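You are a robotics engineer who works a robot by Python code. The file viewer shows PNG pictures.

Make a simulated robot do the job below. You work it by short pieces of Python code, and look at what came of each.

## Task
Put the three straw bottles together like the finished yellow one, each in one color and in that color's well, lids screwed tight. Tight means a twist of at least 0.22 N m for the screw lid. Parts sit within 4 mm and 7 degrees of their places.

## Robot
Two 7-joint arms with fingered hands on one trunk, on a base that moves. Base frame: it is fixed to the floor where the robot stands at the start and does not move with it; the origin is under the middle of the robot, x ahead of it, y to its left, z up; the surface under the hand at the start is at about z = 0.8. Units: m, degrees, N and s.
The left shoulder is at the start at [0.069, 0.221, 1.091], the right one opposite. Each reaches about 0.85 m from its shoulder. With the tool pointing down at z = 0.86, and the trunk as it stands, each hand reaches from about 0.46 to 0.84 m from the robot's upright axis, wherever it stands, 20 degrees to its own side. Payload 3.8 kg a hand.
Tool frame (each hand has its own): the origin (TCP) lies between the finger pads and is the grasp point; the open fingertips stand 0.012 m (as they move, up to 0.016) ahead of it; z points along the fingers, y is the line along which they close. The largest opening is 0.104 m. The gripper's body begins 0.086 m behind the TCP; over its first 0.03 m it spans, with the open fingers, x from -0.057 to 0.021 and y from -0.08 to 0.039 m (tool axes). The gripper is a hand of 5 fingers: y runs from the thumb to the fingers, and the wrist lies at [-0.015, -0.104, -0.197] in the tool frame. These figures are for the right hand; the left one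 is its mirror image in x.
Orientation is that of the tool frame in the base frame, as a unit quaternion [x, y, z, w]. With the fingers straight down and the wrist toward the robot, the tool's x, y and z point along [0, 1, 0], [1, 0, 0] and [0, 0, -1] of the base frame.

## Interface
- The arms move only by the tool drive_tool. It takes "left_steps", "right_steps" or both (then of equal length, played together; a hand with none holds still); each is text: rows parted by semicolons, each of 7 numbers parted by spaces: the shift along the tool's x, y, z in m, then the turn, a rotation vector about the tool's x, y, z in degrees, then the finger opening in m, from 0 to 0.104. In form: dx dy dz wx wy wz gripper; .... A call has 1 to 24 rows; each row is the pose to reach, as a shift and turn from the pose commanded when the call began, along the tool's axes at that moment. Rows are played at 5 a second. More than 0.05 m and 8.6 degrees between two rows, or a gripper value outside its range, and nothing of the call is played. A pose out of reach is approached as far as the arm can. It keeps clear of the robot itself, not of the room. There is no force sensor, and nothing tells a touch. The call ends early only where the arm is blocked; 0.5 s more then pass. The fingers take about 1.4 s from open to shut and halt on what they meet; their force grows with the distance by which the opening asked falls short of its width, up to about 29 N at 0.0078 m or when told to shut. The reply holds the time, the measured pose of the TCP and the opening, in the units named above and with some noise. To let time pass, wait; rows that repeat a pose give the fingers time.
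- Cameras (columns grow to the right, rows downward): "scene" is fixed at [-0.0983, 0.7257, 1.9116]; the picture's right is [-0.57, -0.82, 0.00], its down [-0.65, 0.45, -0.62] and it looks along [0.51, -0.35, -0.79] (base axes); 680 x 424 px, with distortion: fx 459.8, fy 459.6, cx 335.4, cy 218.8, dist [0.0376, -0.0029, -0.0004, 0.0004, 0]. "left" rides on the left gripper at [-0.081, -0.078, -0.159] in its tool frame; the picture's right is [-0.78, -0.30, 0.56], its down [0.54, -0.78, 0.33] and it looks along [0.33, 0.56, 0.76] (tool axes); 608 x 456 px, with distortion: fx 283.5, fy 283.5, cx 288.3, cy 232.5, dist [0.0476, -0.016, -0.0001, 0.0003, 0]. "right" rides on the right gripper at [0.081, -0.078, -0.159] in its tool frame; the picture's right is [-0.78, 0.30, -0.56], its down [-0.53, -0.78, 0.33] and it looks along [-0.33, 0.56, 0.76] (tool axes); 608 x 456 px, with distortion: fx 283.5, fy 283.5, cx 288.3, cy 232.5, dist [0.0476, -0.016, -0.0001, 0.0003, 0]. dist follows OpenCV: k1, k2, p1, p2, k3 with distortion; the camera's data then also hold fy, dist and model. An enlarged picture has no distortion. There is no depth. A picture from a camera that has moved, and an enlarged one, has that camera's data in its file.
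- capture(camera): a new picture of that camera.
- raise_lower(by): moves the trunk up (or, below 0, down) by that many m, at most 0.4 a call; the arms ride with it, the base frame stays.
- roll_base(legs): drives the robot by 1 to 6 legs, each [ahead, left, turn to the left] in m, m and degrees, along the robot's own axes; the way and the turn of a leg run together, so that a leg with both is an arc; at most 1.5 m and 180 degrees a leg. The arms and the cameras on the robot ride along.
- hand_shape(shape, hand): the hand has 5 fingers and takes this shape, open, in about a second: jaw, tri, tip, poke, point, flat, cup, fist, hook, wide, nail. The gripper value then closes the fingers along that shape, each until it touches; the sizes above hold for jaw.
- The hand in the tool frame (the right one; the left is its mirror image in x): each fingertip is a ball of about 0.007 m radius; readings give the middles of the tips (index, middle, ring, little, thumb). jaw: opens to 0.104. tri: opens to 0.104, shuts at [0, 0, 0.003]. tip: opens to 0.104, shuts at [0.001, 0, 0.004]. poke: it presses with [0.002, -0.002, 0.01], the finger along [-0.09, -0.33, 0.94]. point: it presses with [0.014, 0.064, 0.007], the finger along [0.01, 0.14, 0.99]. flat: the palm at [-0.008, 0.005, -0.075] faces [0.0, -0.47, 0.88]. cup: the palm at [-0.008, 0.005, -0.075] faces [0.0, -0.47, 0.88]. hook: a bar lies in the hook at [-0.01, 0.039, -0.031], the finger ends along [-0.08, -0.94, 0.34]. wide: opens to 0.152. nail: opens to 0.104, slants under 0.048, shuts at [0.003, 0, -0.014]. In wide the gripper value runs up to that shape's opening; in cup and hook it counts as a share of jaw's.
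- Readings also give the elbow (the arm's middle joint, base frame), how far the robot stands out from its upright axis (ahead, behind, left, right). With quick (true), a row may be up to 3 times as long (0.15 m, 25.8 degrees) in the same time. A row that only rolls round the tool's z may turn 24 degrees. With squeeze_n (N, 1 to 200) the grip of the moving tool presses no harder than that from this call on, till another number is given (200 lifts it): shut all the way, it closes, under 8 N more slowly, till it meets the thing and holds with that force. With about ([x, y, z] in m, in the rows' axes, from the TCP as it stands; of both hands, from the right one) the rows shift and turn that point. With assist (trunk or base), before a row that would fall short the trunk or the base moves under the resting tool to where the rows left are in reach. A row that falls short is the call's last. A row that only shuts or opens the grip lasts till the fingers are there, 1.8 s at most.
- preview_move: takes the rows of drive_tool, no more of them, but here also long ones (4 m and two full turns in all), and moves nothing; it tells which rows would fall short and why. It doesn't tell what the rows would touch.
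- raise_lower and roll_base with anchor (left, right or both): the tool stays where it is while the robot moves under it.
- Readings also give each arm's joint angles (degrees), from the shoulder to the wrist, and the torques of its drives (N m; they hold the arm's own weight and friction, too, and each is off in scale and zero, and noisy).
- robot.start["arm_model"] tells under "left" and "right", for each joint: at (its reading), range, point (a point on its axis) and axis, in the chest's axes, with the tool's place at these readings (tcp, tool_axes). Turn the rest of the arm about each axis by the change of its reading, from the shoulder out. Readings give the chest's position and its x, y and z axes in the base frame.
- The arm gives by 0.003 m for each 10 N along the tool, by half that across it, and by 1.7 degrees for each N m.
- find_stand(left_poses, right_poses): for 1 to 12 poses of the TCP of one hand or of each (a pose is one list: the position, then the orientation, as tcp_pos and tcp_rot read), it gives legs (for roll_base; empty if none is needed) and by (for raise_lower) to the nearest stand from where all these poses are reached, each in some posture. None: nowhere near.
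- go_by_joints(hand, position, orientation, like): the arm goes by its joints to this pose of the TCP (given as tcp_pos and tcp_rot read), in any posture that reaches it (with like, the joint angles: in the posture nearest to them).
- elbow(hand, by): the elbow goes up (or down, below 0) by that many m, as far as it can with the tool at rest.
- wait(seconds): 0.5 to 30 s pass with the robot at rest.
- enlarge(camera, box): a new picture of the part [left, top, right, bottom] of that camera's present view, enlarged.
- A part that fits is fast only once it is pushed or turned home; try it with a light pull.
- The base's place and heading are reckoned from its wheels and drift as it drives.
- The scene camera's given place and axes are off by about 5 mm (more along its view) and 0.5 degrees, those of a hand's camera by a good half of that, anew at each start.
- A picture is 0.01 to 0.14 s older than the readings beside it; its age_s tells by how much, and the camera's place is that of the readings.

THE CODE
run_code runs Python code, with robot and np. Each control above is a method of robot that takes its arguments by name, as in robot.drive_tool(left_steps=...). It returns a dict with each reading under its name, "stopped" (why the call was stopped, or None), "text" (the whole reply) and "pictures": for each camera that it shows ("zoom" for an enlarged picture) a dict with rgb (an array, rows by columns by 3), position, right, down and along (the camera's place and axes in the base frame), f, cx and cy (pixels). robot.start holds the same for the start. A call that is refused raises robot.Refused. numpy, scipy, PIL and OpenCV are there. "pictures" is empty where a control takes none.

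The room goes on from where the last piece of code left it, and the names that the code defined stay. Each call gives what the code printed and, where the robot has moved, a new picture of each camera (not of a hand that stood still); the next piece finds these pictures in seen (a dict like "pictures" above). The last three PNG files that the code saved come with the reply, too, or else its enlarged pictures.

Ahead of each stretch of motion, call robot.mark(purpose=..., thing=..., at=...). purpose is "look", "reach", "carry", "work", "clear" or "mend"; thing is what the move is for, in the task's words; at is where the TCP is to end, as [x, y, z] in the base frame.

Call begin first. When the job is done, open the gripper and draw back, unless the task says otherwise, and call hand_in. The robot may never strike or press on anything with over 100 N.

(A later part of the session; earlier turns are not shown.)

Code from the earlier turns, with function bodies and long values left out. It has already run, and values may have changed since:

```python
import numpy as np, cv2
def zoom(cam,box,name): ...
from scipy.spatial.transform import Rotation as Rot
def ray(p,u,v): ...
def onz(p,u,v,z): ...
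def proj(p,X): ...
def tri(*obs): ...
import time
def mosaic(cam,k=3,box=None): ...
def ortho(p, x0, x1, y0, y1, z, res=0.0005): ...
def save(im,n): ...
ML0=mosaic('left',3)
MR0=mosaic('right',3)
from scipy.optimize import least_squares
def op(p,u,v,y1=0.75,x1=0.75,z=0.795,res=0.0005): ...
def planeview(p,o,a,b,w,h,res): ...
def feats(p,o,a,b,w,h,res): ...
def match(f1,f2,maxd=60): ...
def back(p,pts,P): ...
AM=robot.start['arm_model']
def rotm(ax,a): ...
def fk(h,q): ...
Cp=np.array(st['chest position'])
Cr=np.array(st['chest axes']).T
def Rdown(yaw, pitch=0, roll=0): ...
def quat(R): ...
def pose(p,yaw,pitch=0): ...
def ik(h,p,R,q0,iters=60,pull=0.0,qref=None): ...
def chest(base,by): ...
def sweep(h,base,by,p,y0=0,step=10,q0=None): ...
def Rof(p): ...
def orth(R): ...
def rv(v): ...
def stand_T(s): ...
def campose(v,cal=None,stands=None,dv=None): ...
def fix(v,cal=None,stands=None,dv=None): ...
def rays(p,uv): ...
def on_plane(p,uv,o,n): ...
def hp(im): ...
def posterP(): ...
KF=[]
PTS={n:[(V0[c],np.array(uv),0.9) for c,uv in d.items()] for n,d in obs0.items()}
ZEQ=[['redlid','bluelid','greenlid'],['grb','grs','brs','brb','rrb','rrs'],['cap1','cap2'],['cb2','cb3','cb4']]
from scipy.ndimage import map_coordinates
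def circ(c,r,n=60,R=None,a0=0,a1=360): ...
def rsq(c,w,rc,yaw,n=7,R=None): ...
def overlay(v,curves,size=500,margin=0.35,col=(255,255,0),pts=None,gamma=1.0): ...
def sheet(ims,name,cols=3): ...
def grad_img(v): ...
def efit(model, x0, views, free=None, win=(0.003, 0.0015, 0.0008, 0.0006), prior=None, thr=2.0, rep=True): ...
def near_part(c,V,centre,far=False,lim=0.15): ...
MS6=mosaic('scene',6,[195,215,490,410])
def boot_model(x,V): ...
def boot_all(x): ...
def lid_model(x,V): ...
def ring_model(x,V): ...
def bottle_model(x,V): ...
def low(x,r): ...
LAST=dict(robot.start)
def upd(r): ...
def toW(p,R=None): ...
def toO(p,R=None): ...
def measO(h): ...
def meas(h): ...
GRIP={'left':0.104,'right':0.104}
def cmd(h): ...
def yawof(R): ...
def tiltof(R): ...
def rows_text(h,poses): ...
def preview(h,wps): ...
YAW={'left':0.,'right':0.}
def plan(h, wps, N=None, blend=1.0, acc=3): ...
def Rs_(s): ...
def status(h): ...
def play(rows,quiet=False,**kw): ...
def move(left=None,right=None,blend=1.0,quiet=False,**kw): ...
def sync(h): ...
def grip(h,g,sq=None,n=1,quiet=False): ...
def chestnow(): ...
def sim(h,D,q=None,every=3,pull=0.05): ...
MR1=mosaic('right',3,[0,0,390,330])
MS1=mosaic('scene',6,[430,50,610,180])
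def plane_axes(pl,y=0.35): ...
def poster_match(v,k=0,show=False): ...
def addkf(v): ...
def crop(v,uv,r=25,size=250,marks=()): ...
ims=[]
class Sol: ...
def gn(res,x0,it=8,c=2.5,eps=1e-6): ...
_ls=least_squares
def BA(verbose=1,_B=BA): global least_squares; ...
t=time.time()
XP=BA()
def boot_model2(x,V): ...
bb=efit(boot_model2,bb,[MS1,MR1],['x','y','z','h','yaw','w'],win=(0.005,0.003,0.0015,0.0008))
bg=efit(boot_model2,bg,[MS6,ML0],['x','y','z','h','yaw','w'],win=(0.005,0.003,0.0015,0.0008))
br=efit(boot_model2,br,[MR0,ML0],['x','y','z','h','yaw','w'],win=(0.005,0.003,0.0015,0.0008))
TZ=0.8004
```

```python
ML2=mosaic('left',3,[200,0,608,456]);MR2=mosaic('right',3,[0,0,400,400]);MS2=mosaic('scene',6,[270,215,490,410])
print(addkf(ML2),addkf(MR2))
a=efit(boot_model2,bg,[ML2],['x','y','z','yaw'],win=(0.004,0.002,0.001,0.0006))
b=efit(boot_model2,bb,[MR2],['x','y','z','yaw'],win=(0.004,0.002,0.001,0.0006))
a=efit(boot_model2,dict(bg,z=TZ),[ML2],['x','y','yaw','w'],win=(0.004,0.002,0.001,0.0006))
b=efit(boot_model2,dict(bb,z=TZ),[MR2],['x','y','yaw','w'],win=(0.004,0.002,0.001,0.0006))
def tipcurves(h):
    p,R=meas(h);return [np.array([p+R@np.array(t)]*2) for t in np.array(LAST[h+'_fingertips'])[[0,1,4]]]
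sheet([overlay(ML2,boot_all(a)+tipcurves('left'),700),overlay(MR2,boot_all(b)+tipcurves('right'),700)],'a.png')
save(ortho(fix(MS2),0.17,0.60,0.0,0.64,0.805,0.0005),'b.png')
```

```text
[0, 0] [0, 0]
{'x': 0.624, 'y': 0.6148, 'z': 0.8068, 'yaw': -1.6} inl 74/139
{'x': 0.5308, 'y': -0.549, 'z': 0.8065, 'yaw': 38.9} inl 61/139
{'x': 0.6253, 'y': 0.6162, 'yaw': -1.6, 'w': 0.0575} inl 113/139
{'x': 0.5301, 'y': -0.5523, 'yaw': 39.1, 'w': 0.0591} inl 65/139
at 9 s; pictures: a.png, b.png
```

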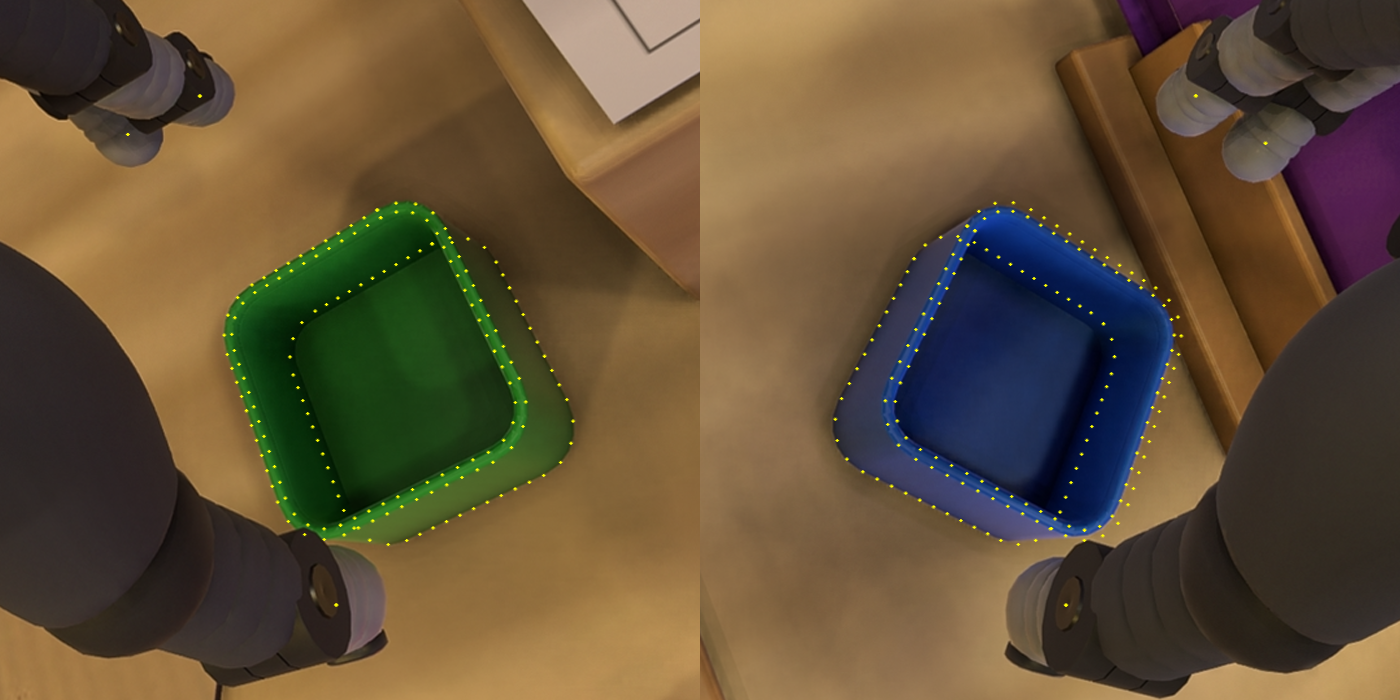

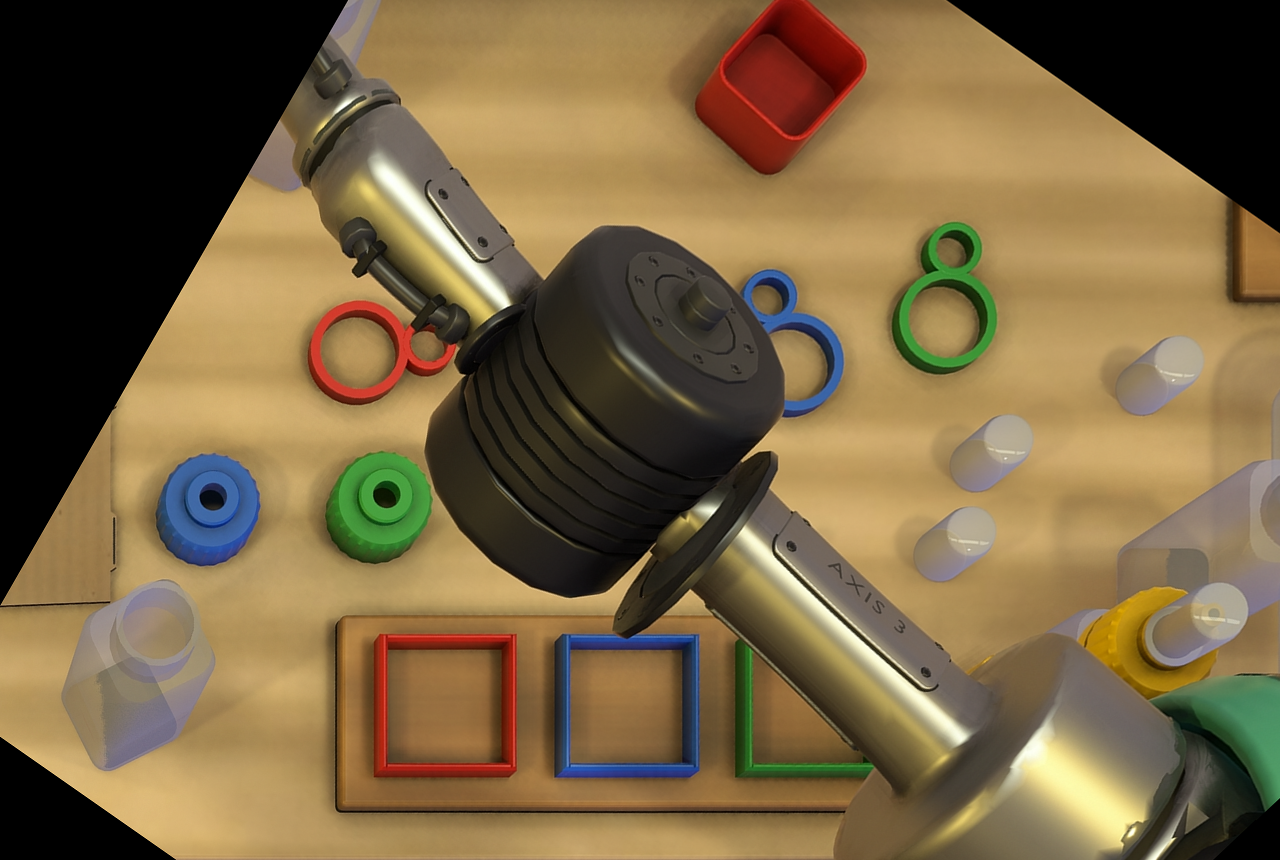

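```python
def cscore(rgb,col):
    r,g,b=[rgb[...,i].astype(np.float32) for i in range(3)];s=r+g+b+30
    return {'red':(r-g)/s,'green':(g-r)/s,'blue':(b-r)/s,'yellow':(r+g-2*b)/s*0.5,'clear':(b-r)/s*2,'white':(b+g)/300}[col]
def getimg(v,col):
    k='_s'+str(col)
    if k not in v: v[k]=cv2.GaussianBlur(cscore(v['rgb'],col),(0,0),1.0)
    return v[k]
def sfit(model,x0,views,free,col=None,win=(0.004,0.002,0.001,0.0006),prior=None,thr=2.0,rep=True,show=None,size=500,margin=0.35,gamma=1.0):
    # model(x)-> list of (stack of closed CCW curves [k,n,3], sign); sign +1 outer outline, -1 hole outline, 0 plain edge
    x=dict(x0);Vs=[fix(v) for v in views];ang=('yaw','tx','ty')
    for w in win:
        data=[];Ms=model(x)
        for v,V in zip(views,Vs):
            g=grad_img(v);H,Wd=g.shape[:2]
            for ci,item in enumerate(Ms):
                C,sg=np.array(item[0]),item[1];cc=item[2] if len(item)>2 else col
                if C.ndim==2: C=C[None]
                U=np.stack([proj(V,c) for c in C]);t=np.gradient(U[0],axis=0);t/=np.linalg.norm(t,axis=1)[:,None]+1e-9;n=np.c_[-t[:,1],t[:,0]]
                if ((U[0]-U[0].mean(0))*n).sum()<0: n=-n
                pick=((U*n).sum(2)*(sg if sg else 1)).argmax(0);ar=np.arange(U.shape[1]);u=U[pick,ar]
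                ppm=V['f']/((C[0].mean(0)-V['position'])@V['along']);W=max(1.8,w*ppm);s=np.arange(-W-1,W+1.01,0.25)
                P=u[:,None]+n[:,None]*s[None,:,None];prof=0
                for o in(-1.2,0,1.2):
                    Q=P+o*t[:,None];prof=prof+np.stack([map_coordinates(g[...,k],[Q[...,1],Q[...,0]],order=1,mode='nearest') for k in range(3)],-1)/3
                d=np.linalg.norm(prof[:,4:]-prof[:,:-4],axis=2);ss=s[2:-2]
                pk=np.zeros_like(d,bool);pk[:,1:-1]=(d[:,1:-1]>=d[:,:-2])&(d[:,1:-1]>=d[:,2:])
                sc=d*pk
                if sg and cc:
                    S=getimg(v,cc);Pm=P[:,2:-2];a=Pm-n[:,None]*2*sg;b=Pm+n[:,None]*2*sg
                    ds=map_coordinates(S,[a[...,1],a[...,0]],order=1,mode='nearest')-map_coordinates(S,[b[...,1],b[...,0]],order=1,mode='nearest')
                    sc=sc*np.clip((ds-0.02)/0.15,0,1.5)
                sc=sc*np.exp(-0.5*(ss/(0.8*W))**2);j=sc.argmax(1);ok=(sc.max(1)>thr)&(u[:,0]>2)&(u[:,0]<Wd-2)&(u[:,1]>2)&(u[:,1]<H-2)
                data.append((v,V,ci,pick,ok,u+n*ss[j][:,None],n,ppm))
        def res(p):
            xx=dict(x);xx.update(zip(free,p));r=[];Ms=model(xx)
            for v,V,ci,pick,ok,q,n,ppm in data:
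                C=np.array(Ms[ci][0]);C=C[None] if C.ndim==2 else C
                r.append((((proj(V,C[pick,np.arange(len(pick))])-q)*n).sum(1))[ok]/max(0.6,w*ppm/4))
            if prior: r.append([(xx[k]-m)/s for k,(m,s) in prior.items()])
            return np.concatenate(r)
        sc_=np.array([100. if k in ang else 1. for k in free])
        p=np.array([x[k] for k in free],float)
        for it in range(2):
            r=res(p);J=np.stack([(res(p+1e-6*sc_*e)-r)/1e-6 for e in np.eye(len(p))],1);dx=np.zeros(len(p))
            for k in range(12):
                wt=1/(1+(r+J@dx)**2)
                if prior: wt[-len(prior):]=1
                A=J.T@(J*wt[:,None]);dx=-np.linalg.solve(A+np.eye(len(p))*1e2,J.T@(wt*r))
            p=p+dx*sc_
        x.update(zip(free,map(float,p)))
    r=res(p);tot=sum(len(d[4]) for d in data);sd=np.sqrt(np.diag(np.linalg.inv(A+np.eye(len(p))*1e2)))*sc_
    if rep: print(', '.join('%s %.1f±%.1f'%(k,x[k],s) if k in ang else '%s %.4f±%.1f'%(k,x[k],s*1e3) for k,s in zip(free,sd)),'| inl %d/%d'%((np.abs(r)<1.3).sum(),tot))
    if show is not None:
        Ms=model(x)
        for v in views:
            cs=[]
            for vv,V,ci,pick,ok,q,n,ppm in data:
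                if vv is v:
                    C=np.array(Ms[ci][0]);C=C[None] if C.ndim==2 else C;cs.append(C[pick,np.arange(len(pick))])
            show.append(overlay(v,cs,size,margin,gamma=gamma))
    return x
def frame(x):
    R=rv(np.radians([x.get('tx',0),x.get('ty',0),0]));return np.array([x['x'],x['y'],x['z']]),R
def m_boot(x):
    c,R=frame(x);return [([rsq(c+R@[0,0,z],x['w'],x['rc'],x['yaw'],R=R) for z in(0.0005,x['h']-0.0005)],1)]
B0=dict(z=TZ,h=0.0305,w=0.0576,rc=0.0112)
sh=[]
a=sfit(m_boot,dict(bg,**B0),[ML2],['x','y','z','yaw'],'green',show=sh)
b=sfit(m_boot,dict(bb,**B0),[MR2],['x','y','z','yaw'],'blue',show=sh)
a=sfit(m_boot,dict(bg,**B0),[ML2],['x','y','yaw'],'green')
b=sfit(m_boot,dict(bb,**B0),[MR2],['x','y','yaw'],'blue')
sfit(m_boot,dict(bg,**B0),[ML2,ML0,MS6],['x','y','z','yaw','h','w','rc'],'green')
sfit(m_boot,dict(bb,**B0),[MR2,MR1,MS1],['x','y','z','yaw','h','w','rc'],'blue')
sfit(m_boot,dict(br,**B0),[MR0,ML0,MS2],['x','y','z','yaw','h','w','rc'],'red')
sheet(sh,'a.png')
```

```text
x 0.6253±0.1, y 0.6159±0.1, z 0.8011±0.2, yaw -1.6±0.1 | inl 54/57
x 0.5307±0.0, y -0.5506±0.1, z 0.8012±0.2, yaw 38.9±0.1 | inl 54/57
x 0.6255±0.0, y 0.6161±0.0, yaw -1.6±0.2 | inl 55/57
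x 0.5306±0.0, y -0.5509±0.0, yaw 38.9±0.2 | inl 54/57
x 0.6257±0.1, y 0.6165±0.0, z 0.7987±0.2, yaw -1.6±0.1, h 0.0319±0.3, w 0.0576±0.1, rc 0.0113±0.2 | inl 133/171
x 0.5305±0.0, y -0.5515±0.1, z 0.7990±0.1, yaw 38.9±0.1, h 0.0314±0.2, w 0.0578±0.1, rc 0.0111±0.2 | inl 109/171
x 0.5515±0.0, y 0.2550±0.0, z 0.7997±0.1, yaw 47.5±0.1, h 0.0317±0.2, w 0.0575±0.1, rc 0.0114±0.2 | inl 164/171
at 9 s; pictures: a.png
```

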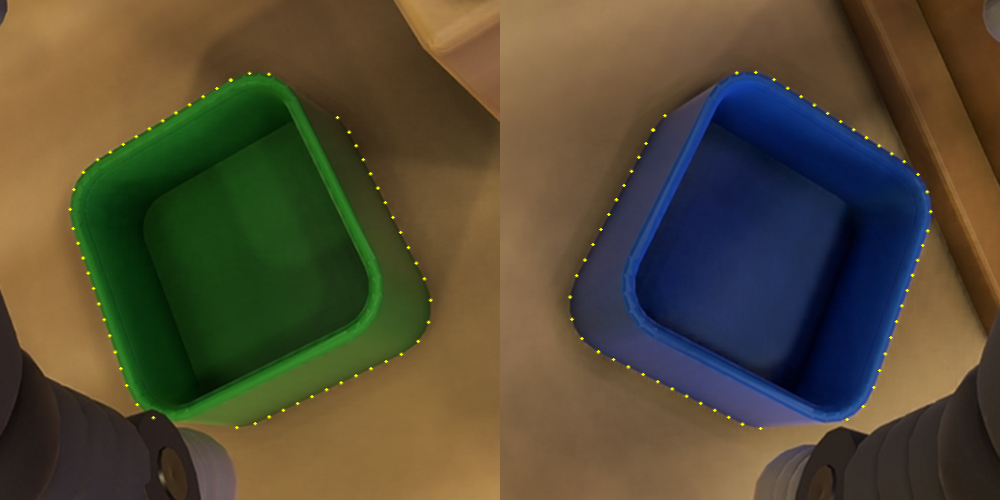

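```python
KF[:]=[v for v in KF if any(m is not None for m in v['pm'])]
B0=dict(z=0.8,h=0.0318,w=0.0576,rc=0.0113);TZ=0.8
sync('left');sync('right')
move(left=[dict(p=[0.6255,0.6161,0.8275],yaw=-1.6,tilt=(0,0),g=0.078,v=0.025)],right=[dict(p=[0.5306,-0.5509,0.8275],yaw=-51.1,tilt=(0,0),g=0.078,v=0.025)])
r=upd(robot.drive_tool(left_steps='0 0 0 0 0 0 0.045',right_steps='0 0 0 0 0 0 0.045',squeeze_n=12));GRIP.update(left=0.045,right=0.045)
for h in('left','right'): status(h);print(LAST[h+'_fingertips'])
```

```text
STOP None clock: 11.0
left_tcp_pos: [0.6241, 0.6148, 0.8335]
left_tcp_rot: [0.718, 0.696, 0.001, -0.001]
left_grip_width: 0.0775
left_shape: tri
left_fingertips: [[-0.0075, 0.046, 0.0042], [0.0092, 0.0463, 0.004], [0.0252, -0.0066, -0.0553], [0.0355, -0.0082, -0.0615], [0.0003, -0.0472, 0.0036]]
left_joint angles: [-66.8, 126.4, 35.3, 31.9, 161.3, -45.0, -48.0]
left_joint torques: [19.67, 3.25, 3.1, -5.27, 0.28, 0.36, -0.09]
left_elbow: [0.2573, 0.4499, 1.1018]
left hand out of reach, approached as far as the arm can: row 5 (row 5: joint 1, 5 at its end (1 is at the shoulder); short by 0.005 m and 0.0 degrees)
right_tcp_pos: [0.5305, -0.5504, 0.8281]
right_tcp_rot: [0.944, 0.33, 0.002, 0.001]
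right_grip_width: 0.0774
right_shape: tri
right_fingertips: [[0.0093, 0.045, 0.0042], [-0.0091, 0.0461, 0.0033], [-0.0251, -0.0072, -0.0555], [-0.0364, -0.0077, -0.0612], [-0.0004, -0.0473, 0.003]]
right_joint angles: [31.2, 74.8, -18.2, 94.4, 42.9, -74.7, 64.2]
right_joint torques: [11.82, 12.83, 6.1, 0.32, -0.55, 0.24, 0.17]
right_elbow: [0.1253, -0.5021, 1.017]
left joints allow a turn about the tool's z of: [0.0, -90.0]
right joints allow a turn about the tool's z of: [100.0, -120.0]
trunk travel left (down, up): [-0.175, 0.281]
robot x, y, heading: [-0.0001, 0.0027, -0.1]
stands out: [0.697, 0.316, 0.684, 0.618]
chest position: [0.0299, 0.0012, 1.0976]
chest axes: [[0.9782, 0.0, -0.2079], [0.0, 1.0, 0.0], [0.2079, -0.0001, 0.9782]]
left p [0.6241 0.6148 0.8335] yaw -1.8 tilt [0.  0.2] err mm [-1.4 -1.3  6. ] g 0.0775 
   q [-66.8, 126.4, 35.3, 31.9, 161.3, -45.0, -48.0] tq [19.67, 3.25, 3.1, -5.27, 0.28, 0.36, -0.09] elbow [0.2573, 0.4499, 1.1018]
right p [ 0.5305 -0.5504  0.8281] yaw -51.5 tilt [-0.2  0.2] err mm [-0.1  0.5  0.6] g 0.0774 
   q [31.2, 74.8, -18.2, 94.4, 42.9, -74.7, 64.2] tq [11.82, 12.83, 6.1, 0.32, -0.55, 0.24, 0.17] elbow [0.1253, -0.5021, 1.017]
Traceback (most recent call last):
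  File "code25", line 5, in <module>
    move(left=[dict(p=[0.6255,0.6161,0.8275],yaw=-1.6,tilt=(0,0),g=0.078,v=0.025)],right=[dict(p=[0.5306,-0.5509,0.8275],yaw=-51.1,tilt=(0,0),g=0.078,v=0.025)])
    ~~~~^^^^^^^^^^^^^^^^^^^^^^^^^^^^^^^^^^^^^^^^^^^^^^^^^^^^^^^^^^^^^^^^^^^^^^^^^^^^^^^^^^^^^^^^^^^^^^^^^^^^^^^^^^^^^^^^^^^^^^^^^^^^^^^^^^^^^^^^^^^^^^^^^^^^^^^^
  File "code16", line 48, in move
    return play({h:plan(h,w,N,blend) for h,w in W.items()},quiet,**kw)
  File "code16", line 41, in play
    raise RuntimeError('stopped')
RuntimeError: stopped
at 11 s; pictures: scene, right, left
```

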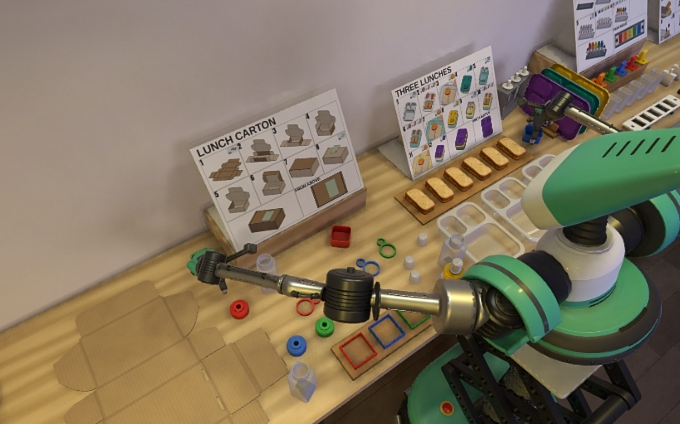

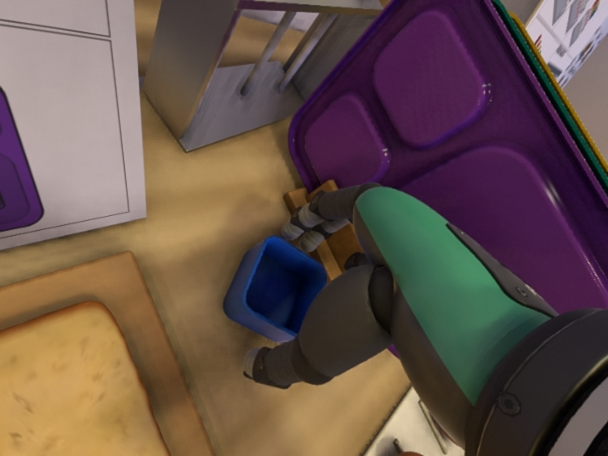

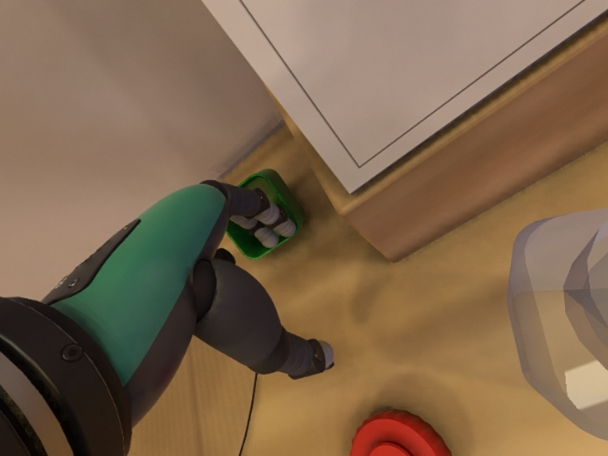

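```python
ML3=mosaic('left',3,[170,130,400,400]);MS3=mosaic('scene',6,[160,225,270,320])
save(ML3,'a.png');save(MS3,'b.png')
c=onz(fix(ML3),*proj(fix(ML3),onz(fix(dict(seen['left'],cam='left')),265,212,0.825))[0],0.825);print(c)
sh=[]
a=sfit(m_boot,dict(bg,**B0)|dict(x=c[0],y=c[1]),[ML3],['x','y','yaw'],'green',win=(0.012,0.008,0.004,0.002,0.001),show=sh,margin=1)
sheet(sh,'c.png')
```

```text
[0.6991 0.6185 0.825 ]
x 0.7097±0.1, y 0.6267±0.2, yaw -3.6±0.5 | inl 11/57
at 11 s; pictures: a.png, b.png, c.png
```

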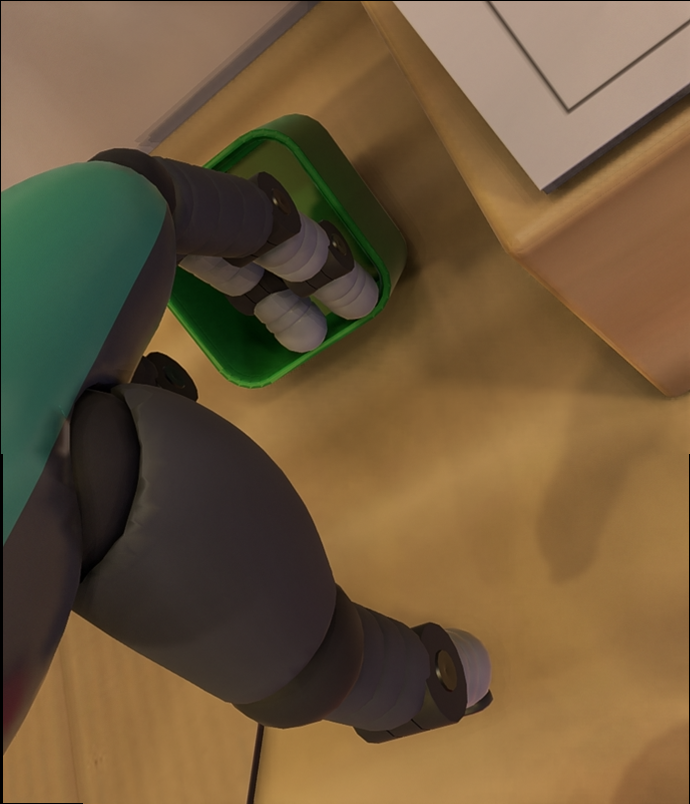

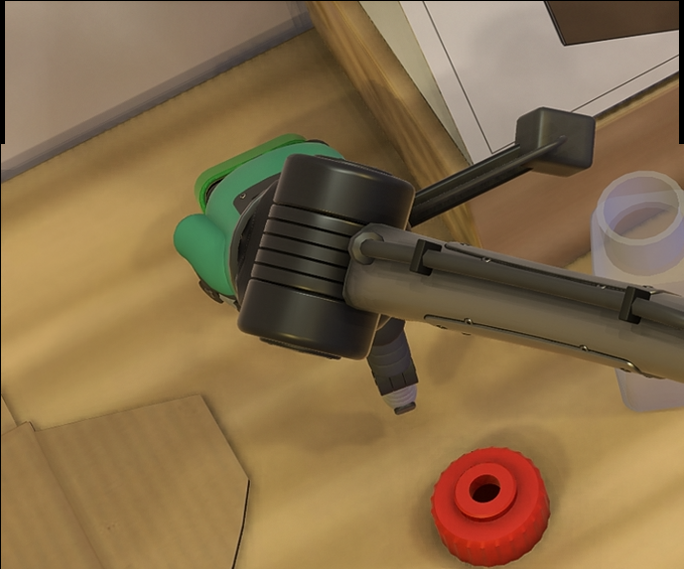

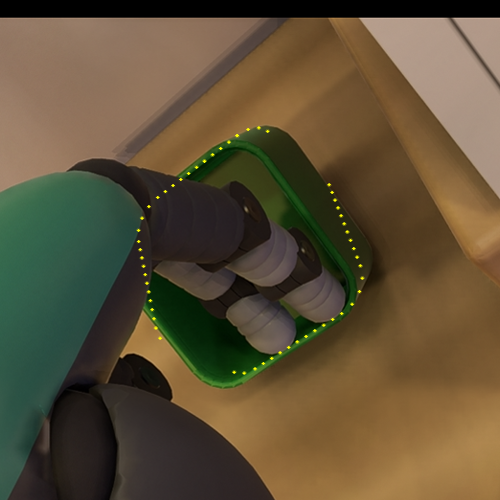

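```python
rimL=np.array([(215,160),(235,143),(262,129),(285,137),(305,165),(340,218),(370,262),(388,296),(380,314),(355,330),(310,356),(270,381),(245,388),(228,378),(200,345),(172,307)],float)
botL=np.array([(300,114),(322,126),(350,168),(385,215),(407,250)],float)
rimS=np.array([(196,190),(200,175),(225,162),(260,147)],float)
def pt_res(V,pts,curve):
    u=proj(V,curve);a,b=u[:-1],u[1:];d=b-a
    t=np.clip(((pts[:,None]-a)*d).sum(2)/((d*d).sum(1)+1e-9),0,1);return np.linalg.norm(pts[:,None]-(a+t[...,None]*d),axis=2).min(1)
V3=fix(ML3);VS=fix(MS3)
def rr(p):
    x=dict(B0,x=p[0],y=p[1],z=p[2],tx=p[3]*100,ty=p[4]*100,yaw=p[5]*100);C=m_boot(x)[0][0]
    return np.r_[pt_res(V3,rimL,C[1]),pt_res(V3,botL,C[0]),0.3*pt_res(VS,rimS,C[1])]
out=[]
for ty in(-60,-40,-20,0):
    for tx in(-15,0,15):
        s=least_squares(rr,[0.70,0.62,0.815,tx/100,ty/100,0],x_scale=[.01,.01,.01,.1,.1,.1]);out.append((s.cost,s.x))
out.sort(key=lambda a:a[0])
for c,x in out[:4]: print(round(c,1),x)
p=out[0][1];xb=dict(B0,x=p[0],y=p[1],z=p[2],tx=p[3]*100,ty=p[4]*100,yaw=p[5]*100);C=m_boot(xb)[0][0]
print('bottom',C[0].min(0),C[0].max(0),'rim',C[1].min(0),C[1].max(0))
pp,RR=meas('left');print([(pp+RR@np.array(t)).round(4) for t in LAST['left_fingertips']])
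sheet([overlay(ML3,C,600),overlay(MS3,C,600)],'a.png')
```

```text
57.5 [ 0.7085  0.62    0.8167 -0.0539 -0.4386 -0.0552]
57.5 [ 0.7085  0.62    0.8167 -0.0539 -0.4386 -0.0552]
57.5 [ 0.7085  0.62    0.8167 -0.0539 -0.4386 -0.0552]
57.5 [ 0.7085  0.62    0.8167 -0.0539 -0.4386 -0.0552]
bottom [0.6857 0.5904 0.7966] [0.7305 0.6498 0.8374] rim [0.6644 0.593  0.8187] [0.7092 0.6524 0.8595]
[array([0.6698, 0.6059, 0.8293]), array([0.6707, 0.6226, 0.8295]), array([0.6183, 0.64  , 0.8889]), array([0.617 , 0.6504, 0.8951]), array([0.5769, 0.6166, 0.8299])]
at 11 s; pictures: a.png
```

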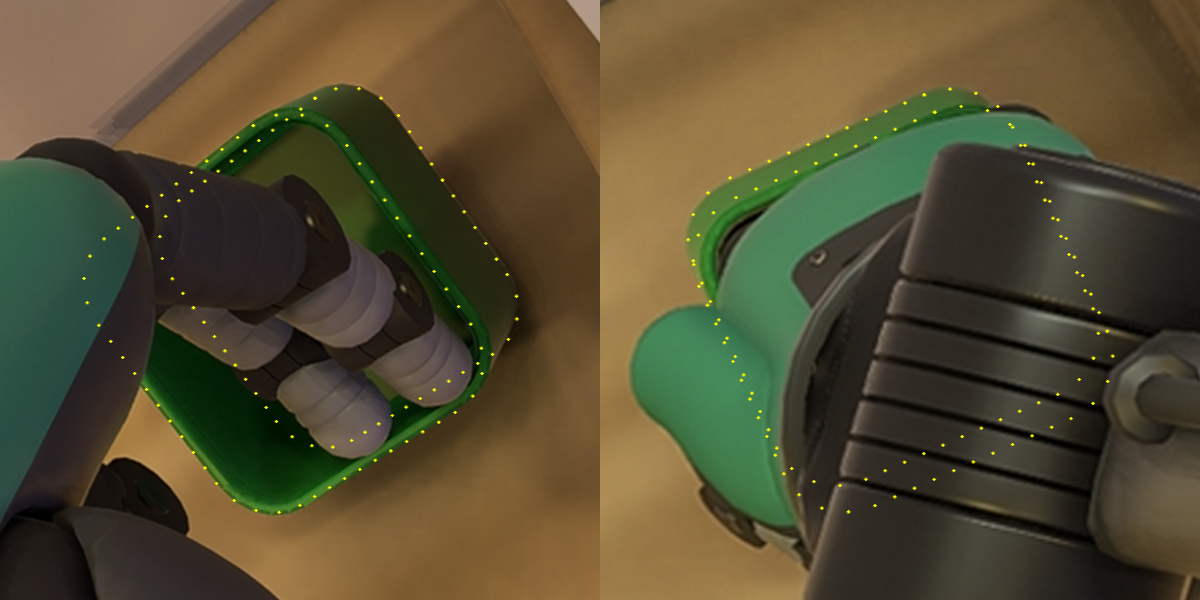

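```python
sync('left')
robot.mark(purpose='mend',thing='green boot',at=[0.624,0.615,0.885])
D=plan('left',[dict(d=[0.002,0,0.022],v=0.004),dict(d=[0,0,0.03],v=0.012)])
print(robot.preview_move(left_steps=rows_text('left',[(s[:3],Rs_(s),s[6]) for s in D]))['text'])
DR=plan('right',[dict(g=0.045)],N=len(D));DR[:,6]=np.maximum(0.045,0.078-0.008*np.arange(1,len(D)+1))
r=play({'left':D,'right':DR},squeeze_n=12);print(r['text'])
```

```text
every row is in reach
left fingertips at the last pose, as now bent (base frame): [[0.672, 0.606, 0.883], [0.672, 0.623, 0.883], [0.619, 0.64, 0.942], [0.619, 0.651, 0.949], [0.579, 0.617, 0.884]]
left p [0.6254 0.616  0.8873] yaw -1.8 tilt [0.  0.2] err mm [-0.7  1.2  1.8] g 0.0775 
   q [-58.4, 126.1, 32.8, 33.4, 156.2, -49.2, -43.8] tq [19.74, 5.21, 3.53, -4.81, 0.18, 0.68, -0.04] elbow [0.2505, 0.4471, 1.1278]
right p [ 0.5305 -0.5504  0.8281] yaw -51.5 tilt [-0.1  0.2] err mm [-0.1  0.5  0.6] g 0.0513 
   q [31.2, 74.8, -18.2, 94.4, 42.9, -74.8, 64.2] tq [12.31, 12.73, 6.34, 0.71, -0.61, 0.21, 0.15] elbow [0.1253, -0.5021, 1.017]
clock: 14.1
left_tcp_pos: [0.6254, 0.616, 0.8873]
left_tcp_rot: [0.718, 0.696, 0.001, -0.001]
left_grip_width: 0.0775
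left_shape: tri
left_fingertips: [[-0.0075, 0.046, 0.0042], [0.0092, 0.0463, 0.004], [0.0252, -0.0066, -0.0553], [0.0355, -0.0082, -0.0615], [0.0003, -0.0472, 0.0036]]
left_joint angles: [-58.4, 126.1, 32.8, 33.4, 156.2, -49.2, -43.8]
left_joint torques: [19.74, 5.21, 3.53, -4.81, 0.18, 0.68, -0.04]
left_elbow: [0.2505, 0.4471, 1.1278]
right_tcp_pos: [0.5305, -0.5504, 0.8281]
right_tcp_rot: [0.944, 0.33, 0.002, 0.0]
right_grip_width: 0.0513
right_shape: tri
right_fingertips: [[0.0085, 0.0318, 0.0035], [-0.009, 0.0318, 0.0036], [-0.0255, -0.0066, -0.0643], [-0.0371, -0.0063, -0.0701], [-0.0012, -0.0356, 0.0033]]
right_joint angles: [31.2, 74.8, -18.2, 94.4, 42.9, -74.8, 64.2]
right_joint torques: [12.31, 12.73, 6.34, 0.71, -0.61, 0.21, 0.15]
right_elbow: [0.1253, -0.5021, 1.017]
left joints allow a turn about the tool's z of: [0.0, -90.0]
right joints allow a turn about the tool's z of: [100.0, -120.0]
trunk travel left (down, up): [-0.175, 0.281]
robot x, y, heading: [-0.0001, 0.0027, -0.1]
stands out: [0.699, 0.316, 0.685, 0.613]
chest position: [0.03, 0.0012, 1.0975]
chest axes: [[0.9781, 0.0, -0.208], [0.0, 1.0, 0.0], [0.208, 0.0, 0.9781]]
at 14 s; pictures: scene, right, left
```

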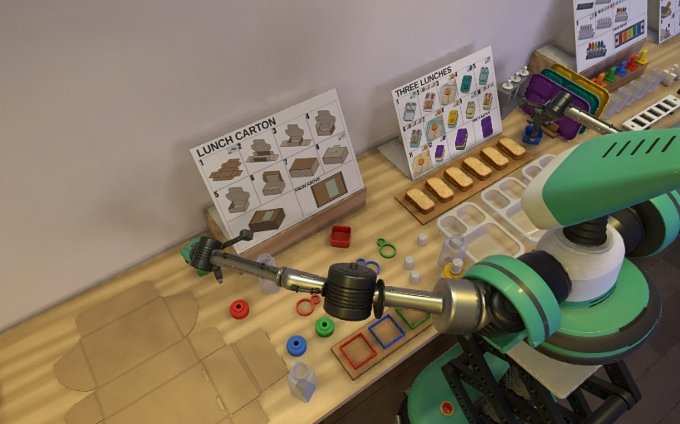

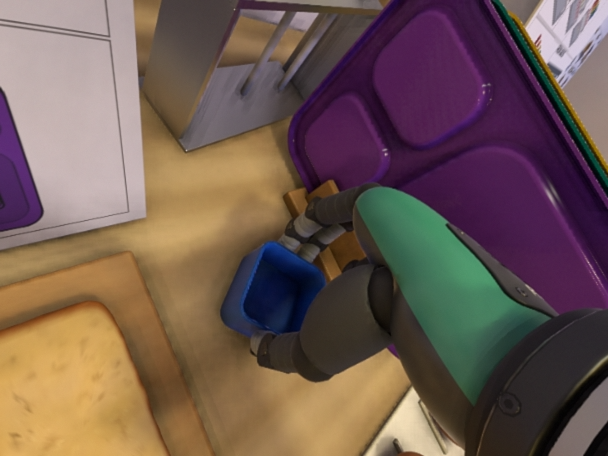

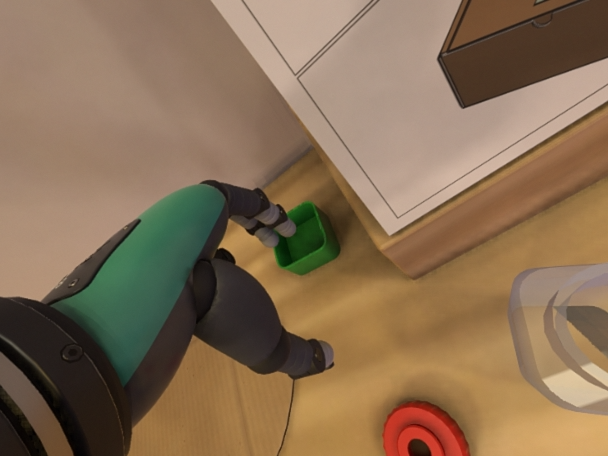

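```python
ML4=mosaic('left',3,[200,150,400,330]);sh=[]
bg=sfit(m_boot,dict(bg,**B0)|dict(x=0.712,y=0.62,yaw=-4),[ML4],['x','y','yaw'],'green',win=(0.012,0.008,0.004,0.002,0.001),show=sh,margin=1)
MR4=mosaic('right',3,[180,200,380,380])
hb=sfit(m_boot,dict(bb,**B0)|dict(tx=0,ty=0),[MR4],['x','y','z','yaw','tx','ty'],'blue',show=sh)
hb=sfit(m_boot,dict(bb,**B0)|dict(tx=0,ty=0),[MR4],['x','y','yaw'],'blue')
sheet(sh,'a.png')
MB=mosaic('scene',4,[290,340,520,424]);save((np.clip((MB['rgb']/255.)**0.5,0,1)*255).astype(np.uint8),'b.png');print(MB['rgb'].shape)
for y in(0,-40):
    print(robot.find_stand(left_poses=[pose([0.713,0.62,0.828],-4),pose([0.713,0.62,0.93],-4)])['text']);break
```

```text
x 0.7127±0.1, y 0.6295±0.1, yaw -5.8±0.3 | inl 22/57
x 0.5270±0.1, y -0.5473±0.1, z 0.7993±0.2, yaw 39.7±0.2, tx -0.1±0.4, ty -0.1±0.4 | inl 37/57
x 0.5269±0.0, y -0.5468±0.0, yaw 39.7±0.2 | inl 31/57
(423, 918, 3)
legs: [[0.0, 0.3, 0.0], [0.0, 0.0, -30.0]]
by: 0.0
at 14 s; pictures: scene, a.png, b.png
```

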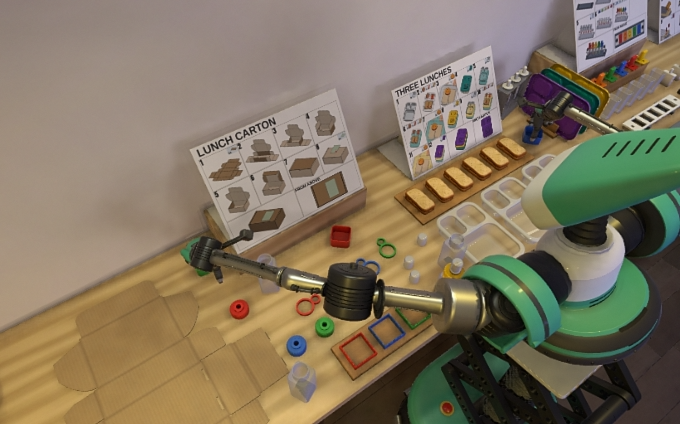

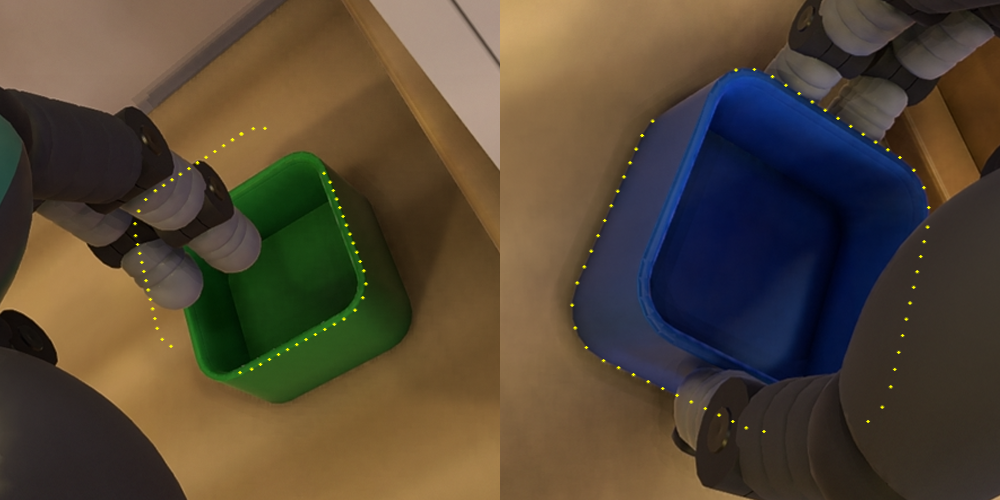

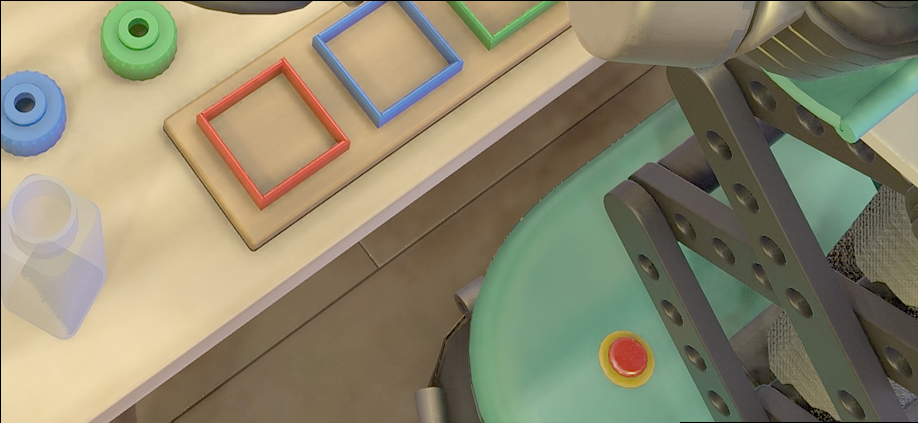

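```python
sh=[]
bg=sfit(m_boot,dict(bg,**B0)|dict(x=0.688,y=0.614,yaw=-4),[ML4],['x','y','yaw'],'green',win=(0.008,0.004,0.002,0.001),show=sh,margin=1);sheet(sh,'a.png')
VB=fix(MB)
for z in(0.05,0.2,0.3,0.4): print(z,[onz(VB,u,v,z)[:2].round(3).tolist() for u,v in((660,110),(560,185),(490,270),(470,360),(482,420),(457,297),(418,392),(135,415))])
for base,by in(((-0.04,0.2,-10),0.05),((-0.04,0.2,-20),0.05),((-0.04,0.25,-15),0.1),((-0.02,0.2,0),0.0),((-0.06,0.25,-25),0.1)):
    cp,cr=chest(base,by);print(base,by)
    for p,y in(((bg['x'],bg['y'],0.828),bg['yaw']),((0.5515,0.255,0.828),-42.5),((0.245,0.235,0.84),0),((0.245,0.235,0.84),-90),((0.245,0.425,0.84),0)):
        q,e,m,pts=ik('left',cr.T@(np.array(p)-cp),cr.T@Rdown(y),[45,35,-40,70,30,-60,20],80,0.0);print('   ',p,y,q.round(),'%.4f %.0f'%(e,m),(cp+cr@pts[3]).round(2))
```

```text
x 0.6957±0.1, y 0.6212±0.1, yaw -6.0±0.3 | inl 25/57
0.05 [[0.267, -0.14], [0.267, 0.001], [0.242, 0.116], [0.187, 0.189], [0.139, 0.216], [0.241, 0.161], [0.193, 0.249], [0.331, 0.483]]
0.2 [[0.237, -0.07], [0.238, 0.059], [0.215, 0.165], [0.165, 0.232], [0.12, 0.257], [0.213, 0.206], [0.17, 0.287], [0.297, 0.502]]
0.3 [[0.218, -0.024], [0.218, 0.098], [0.197, 0.198], [0.149, 0.261], [0.107, 0.284], [0.195, 0.236], [0.155, 0.313], [0.274, 0.515]]
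0.4 [[0.199, 0.023], [0.199, 0.137], [0.179, 0.231], [0.134, 0.29], [0.095, 0.311], [0.177, 0.267], [0.139, 0.339], [0.251, 0.528]]
(-0.04, 0.2, -10) 0.05
    (0.6957229492342243, 0.6211555069778207, 0.828) -6.032896919521894 [ 61.  49. -26.  48.  60. -57. -16.] 0.0000 46 [0.27 0.58 1.03]
    (0.5515, 0.255, 0.828) -42.5 [ 46.  41. -37. 101.  50. -67.   4.] 0.0001 43 [0.25 0.55 0.96]
    (0.245, 0.235, 0.84) 0 [-15.   7. -48. 144. -46. -97.  37.] 0.0490 0 [-0.04  0.44  0.87]
    (0.245, 0.235, 0.84) -90 [ 24.  63. -38. 144.  67. -63. -18.] 0.0203 0 [0.16 0.65 1.  ]
    (0.245, 0.425, 0.84) 0 [-12. 141. -40. 144. -26. -42. 157.] 0.1486 0 [0.21 0.58 1.33]
(-0.04, 0.2, -20) 0.05
    (0.6957229492342243, 0.6211555069778207, 0.828) -6.032896919521894 [ 39.  67. -17.  58.  73. -52. -11.] 0.0000 56 [0.27 0.6  1.04]
    (0.5515, 0.255, 0.828) -42.5 [ 34.  58. -28. 110.  54. -61.  11.] 0.0002 34 [0.26 0.58 1.  ]
    (0.245, 0.235, 0.84) 0 [-34.  -3. -43. 144. -60. -83.  36.] 0.0773 0 [-0.09  0.42  0.92]
    (0.245, 0.235, 0.84) -90 [  2.  84. -21. 144.  73. -44. -16.] 0.0564 0 [0.22 0.65 1.09]
    (0.245, 0.425, 0.84) 0 [ 28. 133. -99. 144. -54. -37. 151.] 0.1498 0 [0.13 0.62 1.31]
(-0.04, 0.25, -15) 0.1
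    (0.6957229492342243, 0.6211555069778207, 0.828) -6.032896919521894 [ 47.  54. -25.  57.  60. -50.  -5.] 0.0001 55 [0.27 0.63 1.06]
    (0.5515, 0.255, 0.828) -42.5 [ 42.  40. -39.  99.  43. -62.  10.] 0.0000 45 [0.26 0.58 1.  ]
    (0.245, 0.235, 0.84) 0 [  13.   30.  -66.  143.  -26. -109.   74.] 0.0000 1 [0.13 0.56 0.92]
    (0.245, 0.235, 0.84) -90 [ 22.  58. -49. 143.  50. -59.  -9.] 0.0000 1 [0.19 0.66 1.03]
    (0.245, 0.425, 0.84) 0 [-48.  95. -12. 144. -19. -72. 116.] 0.1097 0 [0.19 0.72 1.18]
(-0.02, 0.2, 0) 0.0
    (0.6957229492342243, 0.6211555069778207, 0.828) -6.032896919521894 [ 72.  37. -31.  46.  54. -63. -15.] 0.0001 44 [0.27 0.59 0.99]
    (0.5515, 0.255, 0.828) -42.5 [ 56.  28. -42.  99.  49. -76.   3.] 0.0000 39 [0.25 0.54 0.92]
    (0.245, 0.235, 0.84) 0 [-20. -11. -59. 144. -59. -95.  17.] 0.0463 0 [-0.09  0.34  0.84]
    (0.245, 0.235, 0.84) -90 [ 39.  47. -44. 144.  70. -80. -15.] 0.0163 0 [0.16 0.62 0.91]
    (0.245, 0.425, 0.84) 0 [  1. 147. -22. 144.  -4. -19. 151.] 0.1550 0 [0.12 0.59 1.32]
(-0.06, 0.25, -25) 0.1
    (0.6957229492342243, 0.6211555069778207, 0.828) -6.032896919521894 [ 32.  67. -18.  58.  73. -45.  -5.] 0.0000 56 [0.27 0.63 1.08]
    (0.5515, 0.255, 0.828) -42.5 [ 33.  54. -31. 104.  48. -56.  14.] 0.0000 40 [0.27 0.59 1.03]
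    (0.245, 0.235, 0.84) 0 [  -3.   29.  -51.  144.  -32. -106.   70.] 0.0161 0 [0.1  0.55 0.93]
    (0.245, 0.235, 0.84) -90 [ 12.  73. -39. 144.  51. -47.  -3.] 0.0117 0 [0.23 0.66 1.09]
    (0.245, 0.425, 0.84) 0 [-32. 109. -40. 144. -27. -74. 142.] 0.1101 0 [0.28 0.65 1.23]
at 14 s; pictures: a.png
```

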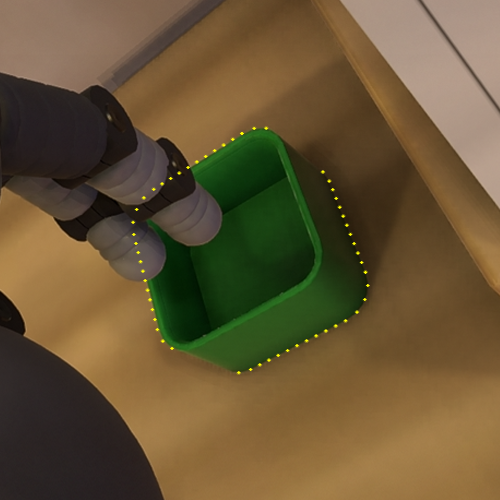

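```python
def dik(h,p,R,q,k=0.0,qn=None,W=None):
    lo,hi=np.array(AM[h]['range']).T;q=np.array(q,float)
    for i in range(6):
        pp,RR,pts,axs=fk(h,q);e=np.r_[p-pp,0.3*Rot.from_matrix(R@RR.T).as_rotvec()]
        J=np.vstack([np.cross(axs,pp-pts).T,0.3*axs.T]);Ji=J.T@np.linalg.inv(J@J.T+1e-5*np.eye(6))
        dq=np.degrees(Ji@e)
        if i==0 and k:
            s=(q-(lo+hi)/2)/((hi-lo)/2);dq+=(np.eye(7)-Ji@J)@(-k*s**3*57)
        q=np.clip(q+dq,lo,hi)
    pp,RR,pts,axs=fk(h,q);e=np.r_[p-pp,0.3*Rot.from_matrix(R@RR.T).as_rotvec()]
    return q,np.linalg.norm(e),np.minimum(q-lo,hi-q).min(),pts
def lin(h,q,pts_,k,cp=Cp,cr=Cr,n=12):
    for (a,ya),(b,yb) in zip(pts_[:-1],pts_[1:]):
        for t in np.linspace(0,1,n+1)[1:]:
            q,e,m,P=dik(h,cr.T@(np.array(a)*(1-t)+np.array(b)*t-cp),cr.T@Rdown(ya*(1-t)+yb*t),q,k)
    return q.round(),round(e,4)
for k in(0,0.01,0.03,0.1):
    print(k,lin('left',[16.7,71.1,47.9,114.6,80.8,-109.1,10.7],[([0.385,0.459,1.09],0),([0.595,0.615,0.99],-1.4),([0.625,0.617,0.883],-1.4)],k),
      lin('right',[44.3,98.0,-12.1,116.8,70.0,-93.5,70.0],[([0.448,-0.469,1.03],-50),([0.53,-0.55,0.93],-50.9),([0.53,-0.55,0.883],-50.9)],k))
```

```text
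0 (array([-63., 125.,  41.,  31., 150., -50., -43.]), np.float64(0.0)) (array([ 37.,  76., -18.,  95.,  46., -80.,  60.]), np.float64(0.0))
0.01 (array([-63., 125.,  43.,  31., 149., -50., -42.]), np.float64(0.0)) (array([ 38.,  77., -18.,  95.,  47., -80.,  61.]), np.float64(0.0))
0.03 (array([-64., 125.,  45.,  31., 146., -51., -42.]), np.float64(0.0)) (array([ 38.,  77., -19.,  95.,  47., -80.,  61.]), np.float64(0.0))
0.1 (array([-66., 124.,  52.,  31., 141., -51., -40.]), np.float64(0.0)) (array([ 40.,  78., -21.,  95.,  48., -79.,  61.]), np.float64(0.0))
at 14 s; pictures: none, as the robot has not moved
```

```python
def sim(h,D,q=None,ch=None,every=0):
    cp,cr=ch or chestnow();q=np.array(LAST[h+'_joint angles'] if q is None else q,float);mm=999;em=0;ez=9;step=0;j4=999
    lo,hi=np.array(AM[h]['range']).T;jm=0
    for i,s in enumerate(D):
        q0=q;q,e,m,pts=dik(h,cr.T@(s[:3]-cp),cr.T@Rs_(s),q,0.005);el=cp+cr@pts[3]
        if m<mm: mm=m;jm=int(np.minimum(q-lo,hi-q).argmin())+1
        em=max(em,e);ez=min(ez,el[2]);j4=min(j4,q[3])
        if i: step=max(step,np.abs(q-q0).max())
        if every and(i%every==0): print('  ',i,s[:4].round(3),q.round().astype(int),'m %.0f'%m,'elbow',el.round(2))
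    return dict(q=q.round(1),margin=round(mm),j=jm,err=round(em,4),elbow=el.round(2),ezmin=round(ez,2),j4=round(j4),step=round(step),n=len(D))
def line(pts,n=10):
    return np.vstack([np.linspace(np.r_[a,ya,0,0,0],np.r_[b,yb,0,0,0],n+1)[1:] for (a,ya),(b,yb) in zip(pts[:-1],pts[1:])])
def move(left=None,right=None,blend=1.0,quiet=False,dry=False,minm=5,**kw):
    W={h:w for h,w in(('left',left),('right',right)) if w is not None}
    N=max(len(plan(h,w,blend=blend)) for h,w in W.items());rows={h:plan(h,w,N,blend) for h,w in W.items()}
    ok=True
    for h,D in rows.items():
        s=sim(h,D);bad=s['margin']<minm or s['err']>0.001 or s['j4']<22 or s['step']>22
        txt=''
        if dry or bad: print(h,s)
        if not bad:
            idx=np.unique(np.linspace(0,len(D)-1,min(24,len(D))).round().astype(int))
            txt=robot.preview_move(**{h+'_steps':rows_text(h,[(a[:3],Rs_(a),a[6]) for a in D[idx]])})['text']
            if 'every row is in reach' not in txt: print(txt);bad=True
        ok&=not bad
    if dry: return rows
    if not ok: raise RuntimeError('not played')
    return play(rows,quiet,**kw)
sync('left')
for tgt in([0.44,0.42,1.0],[0.42,0.38,0.98],[0.45,0.33,0.98]):
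    D=plan('left',[dict(p=[0.6,0.61,0.98]),dict(p=tgt,yaw=0)]);s=sim('left',D);print(tgt,s)
    base=(-0.05,0.27,-15);Rz=rv([0,0,np.radians(base[2])]);p=Rz@np.array(tgt)+[base[0],base[1],0.12]
    print('   ',p,sim('left',line([(p,-15),([0.66,0.625,0.98],-6),([0.696,0.621,0.9],-6),([0.696,0.621,0.828],-6)]),s['q'],chest(base,0.12)))
D=plan('right',[dict(d=[0,0.005,0.06]),dict(p=[0.50,-0.50,0.97],yaw=-40),dict(p=[0.44,-0.22,0.98],yaw=10)]);print(sim('right',D))
```

```text
[0.44, 0.42, 1.0] {'q': array([ 39.3, 129.2, -28.4, 121.1, 114.3, -40.6,  12.8]), 'margin': 9, 'j': 5, 'err': np.float64(0.0), 'elbow': array([0.01, 0.46, 1.26]), 'ezmin': np.float64(1.13), 'j4': 35, 'step': 16, 'n': 11}
    [0.4837 0.5618 1.12  ] {'q': array([-66. , 128.2,  31.2,  54.3, 143.4, -16.2, -15.7]), 'margin': 0, 'j': 1, 'err': np.float64(0.066), 'elbow': array([0.32, 0.63, 1.23]), 'ezmin': np.float64(1.22), 'j4': 54, 'step': 9, 'n': 30}
[0.42, 0.38, 0.98] {'q': array([ 38.3, 135.1, -28.9, 130.8, 111. , -33.8,  21.5]), 'margin': 9, 'j': 5, 'err': np.float64(0.0), 'elbow': array([0.  , 0.44, 1.28]), 'ezmin': np.float64(1.13), 'j4': 35, 'step': 16, 'n': 12}
    [0.454  0.5283 1.1   ] {'q': array([-66. , 128.2,  31.2,  54.2, 143.4, -16.2, -15.8]), 'margin': 0, 'j': 1, 'err': np.float64(0.0659), 'elbow': array([0.32, 0.63, 1.23]), 'ezmin': np.float64(1.22), 'j4': 54, 'step': 10, 'n': 30}
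[0.45, 0.33, 0.98] {'q': array([ 23.8, 139.8, -14.5, 130.5, 109.3, -29.2,  34.4]), 'margin': 7, 'j': 2, 'err': np.float64(0.0), 'elbow': array([0.05, 0.42, 1.31]), 'ezmin': np.float64(1.13), 'j4': 35, 'step': 15, 'n': 12}
    [0.4701 0.4723 1.1   ] {'q': array([-66. , 128.3,  30.9,  54.2, 143.9, -16.2, -16.1]), 'margin': 0, 'j': 1, 'err': np.float64(0.065), 'elbow': array([0.32, 0.63, 1.23]), 'ezmin': np.float64(1.23), 'j4': 54, 'step': 9, 'n': 30}
{'q': array([  6.9, 113.4,  18.8, 136.5,  87.6, -55.1,  50.3]), 'margin': 8, 'j': 4, 'err': np.float64(0.0), 'elbow': array([ 0.11, -0.48,  1.21]), 'ezmin': np.float64(1.02), 'j4': 94, 'step': 11, 'n': 13}
at 14 s; pictures: none, as the robot has not moved
```

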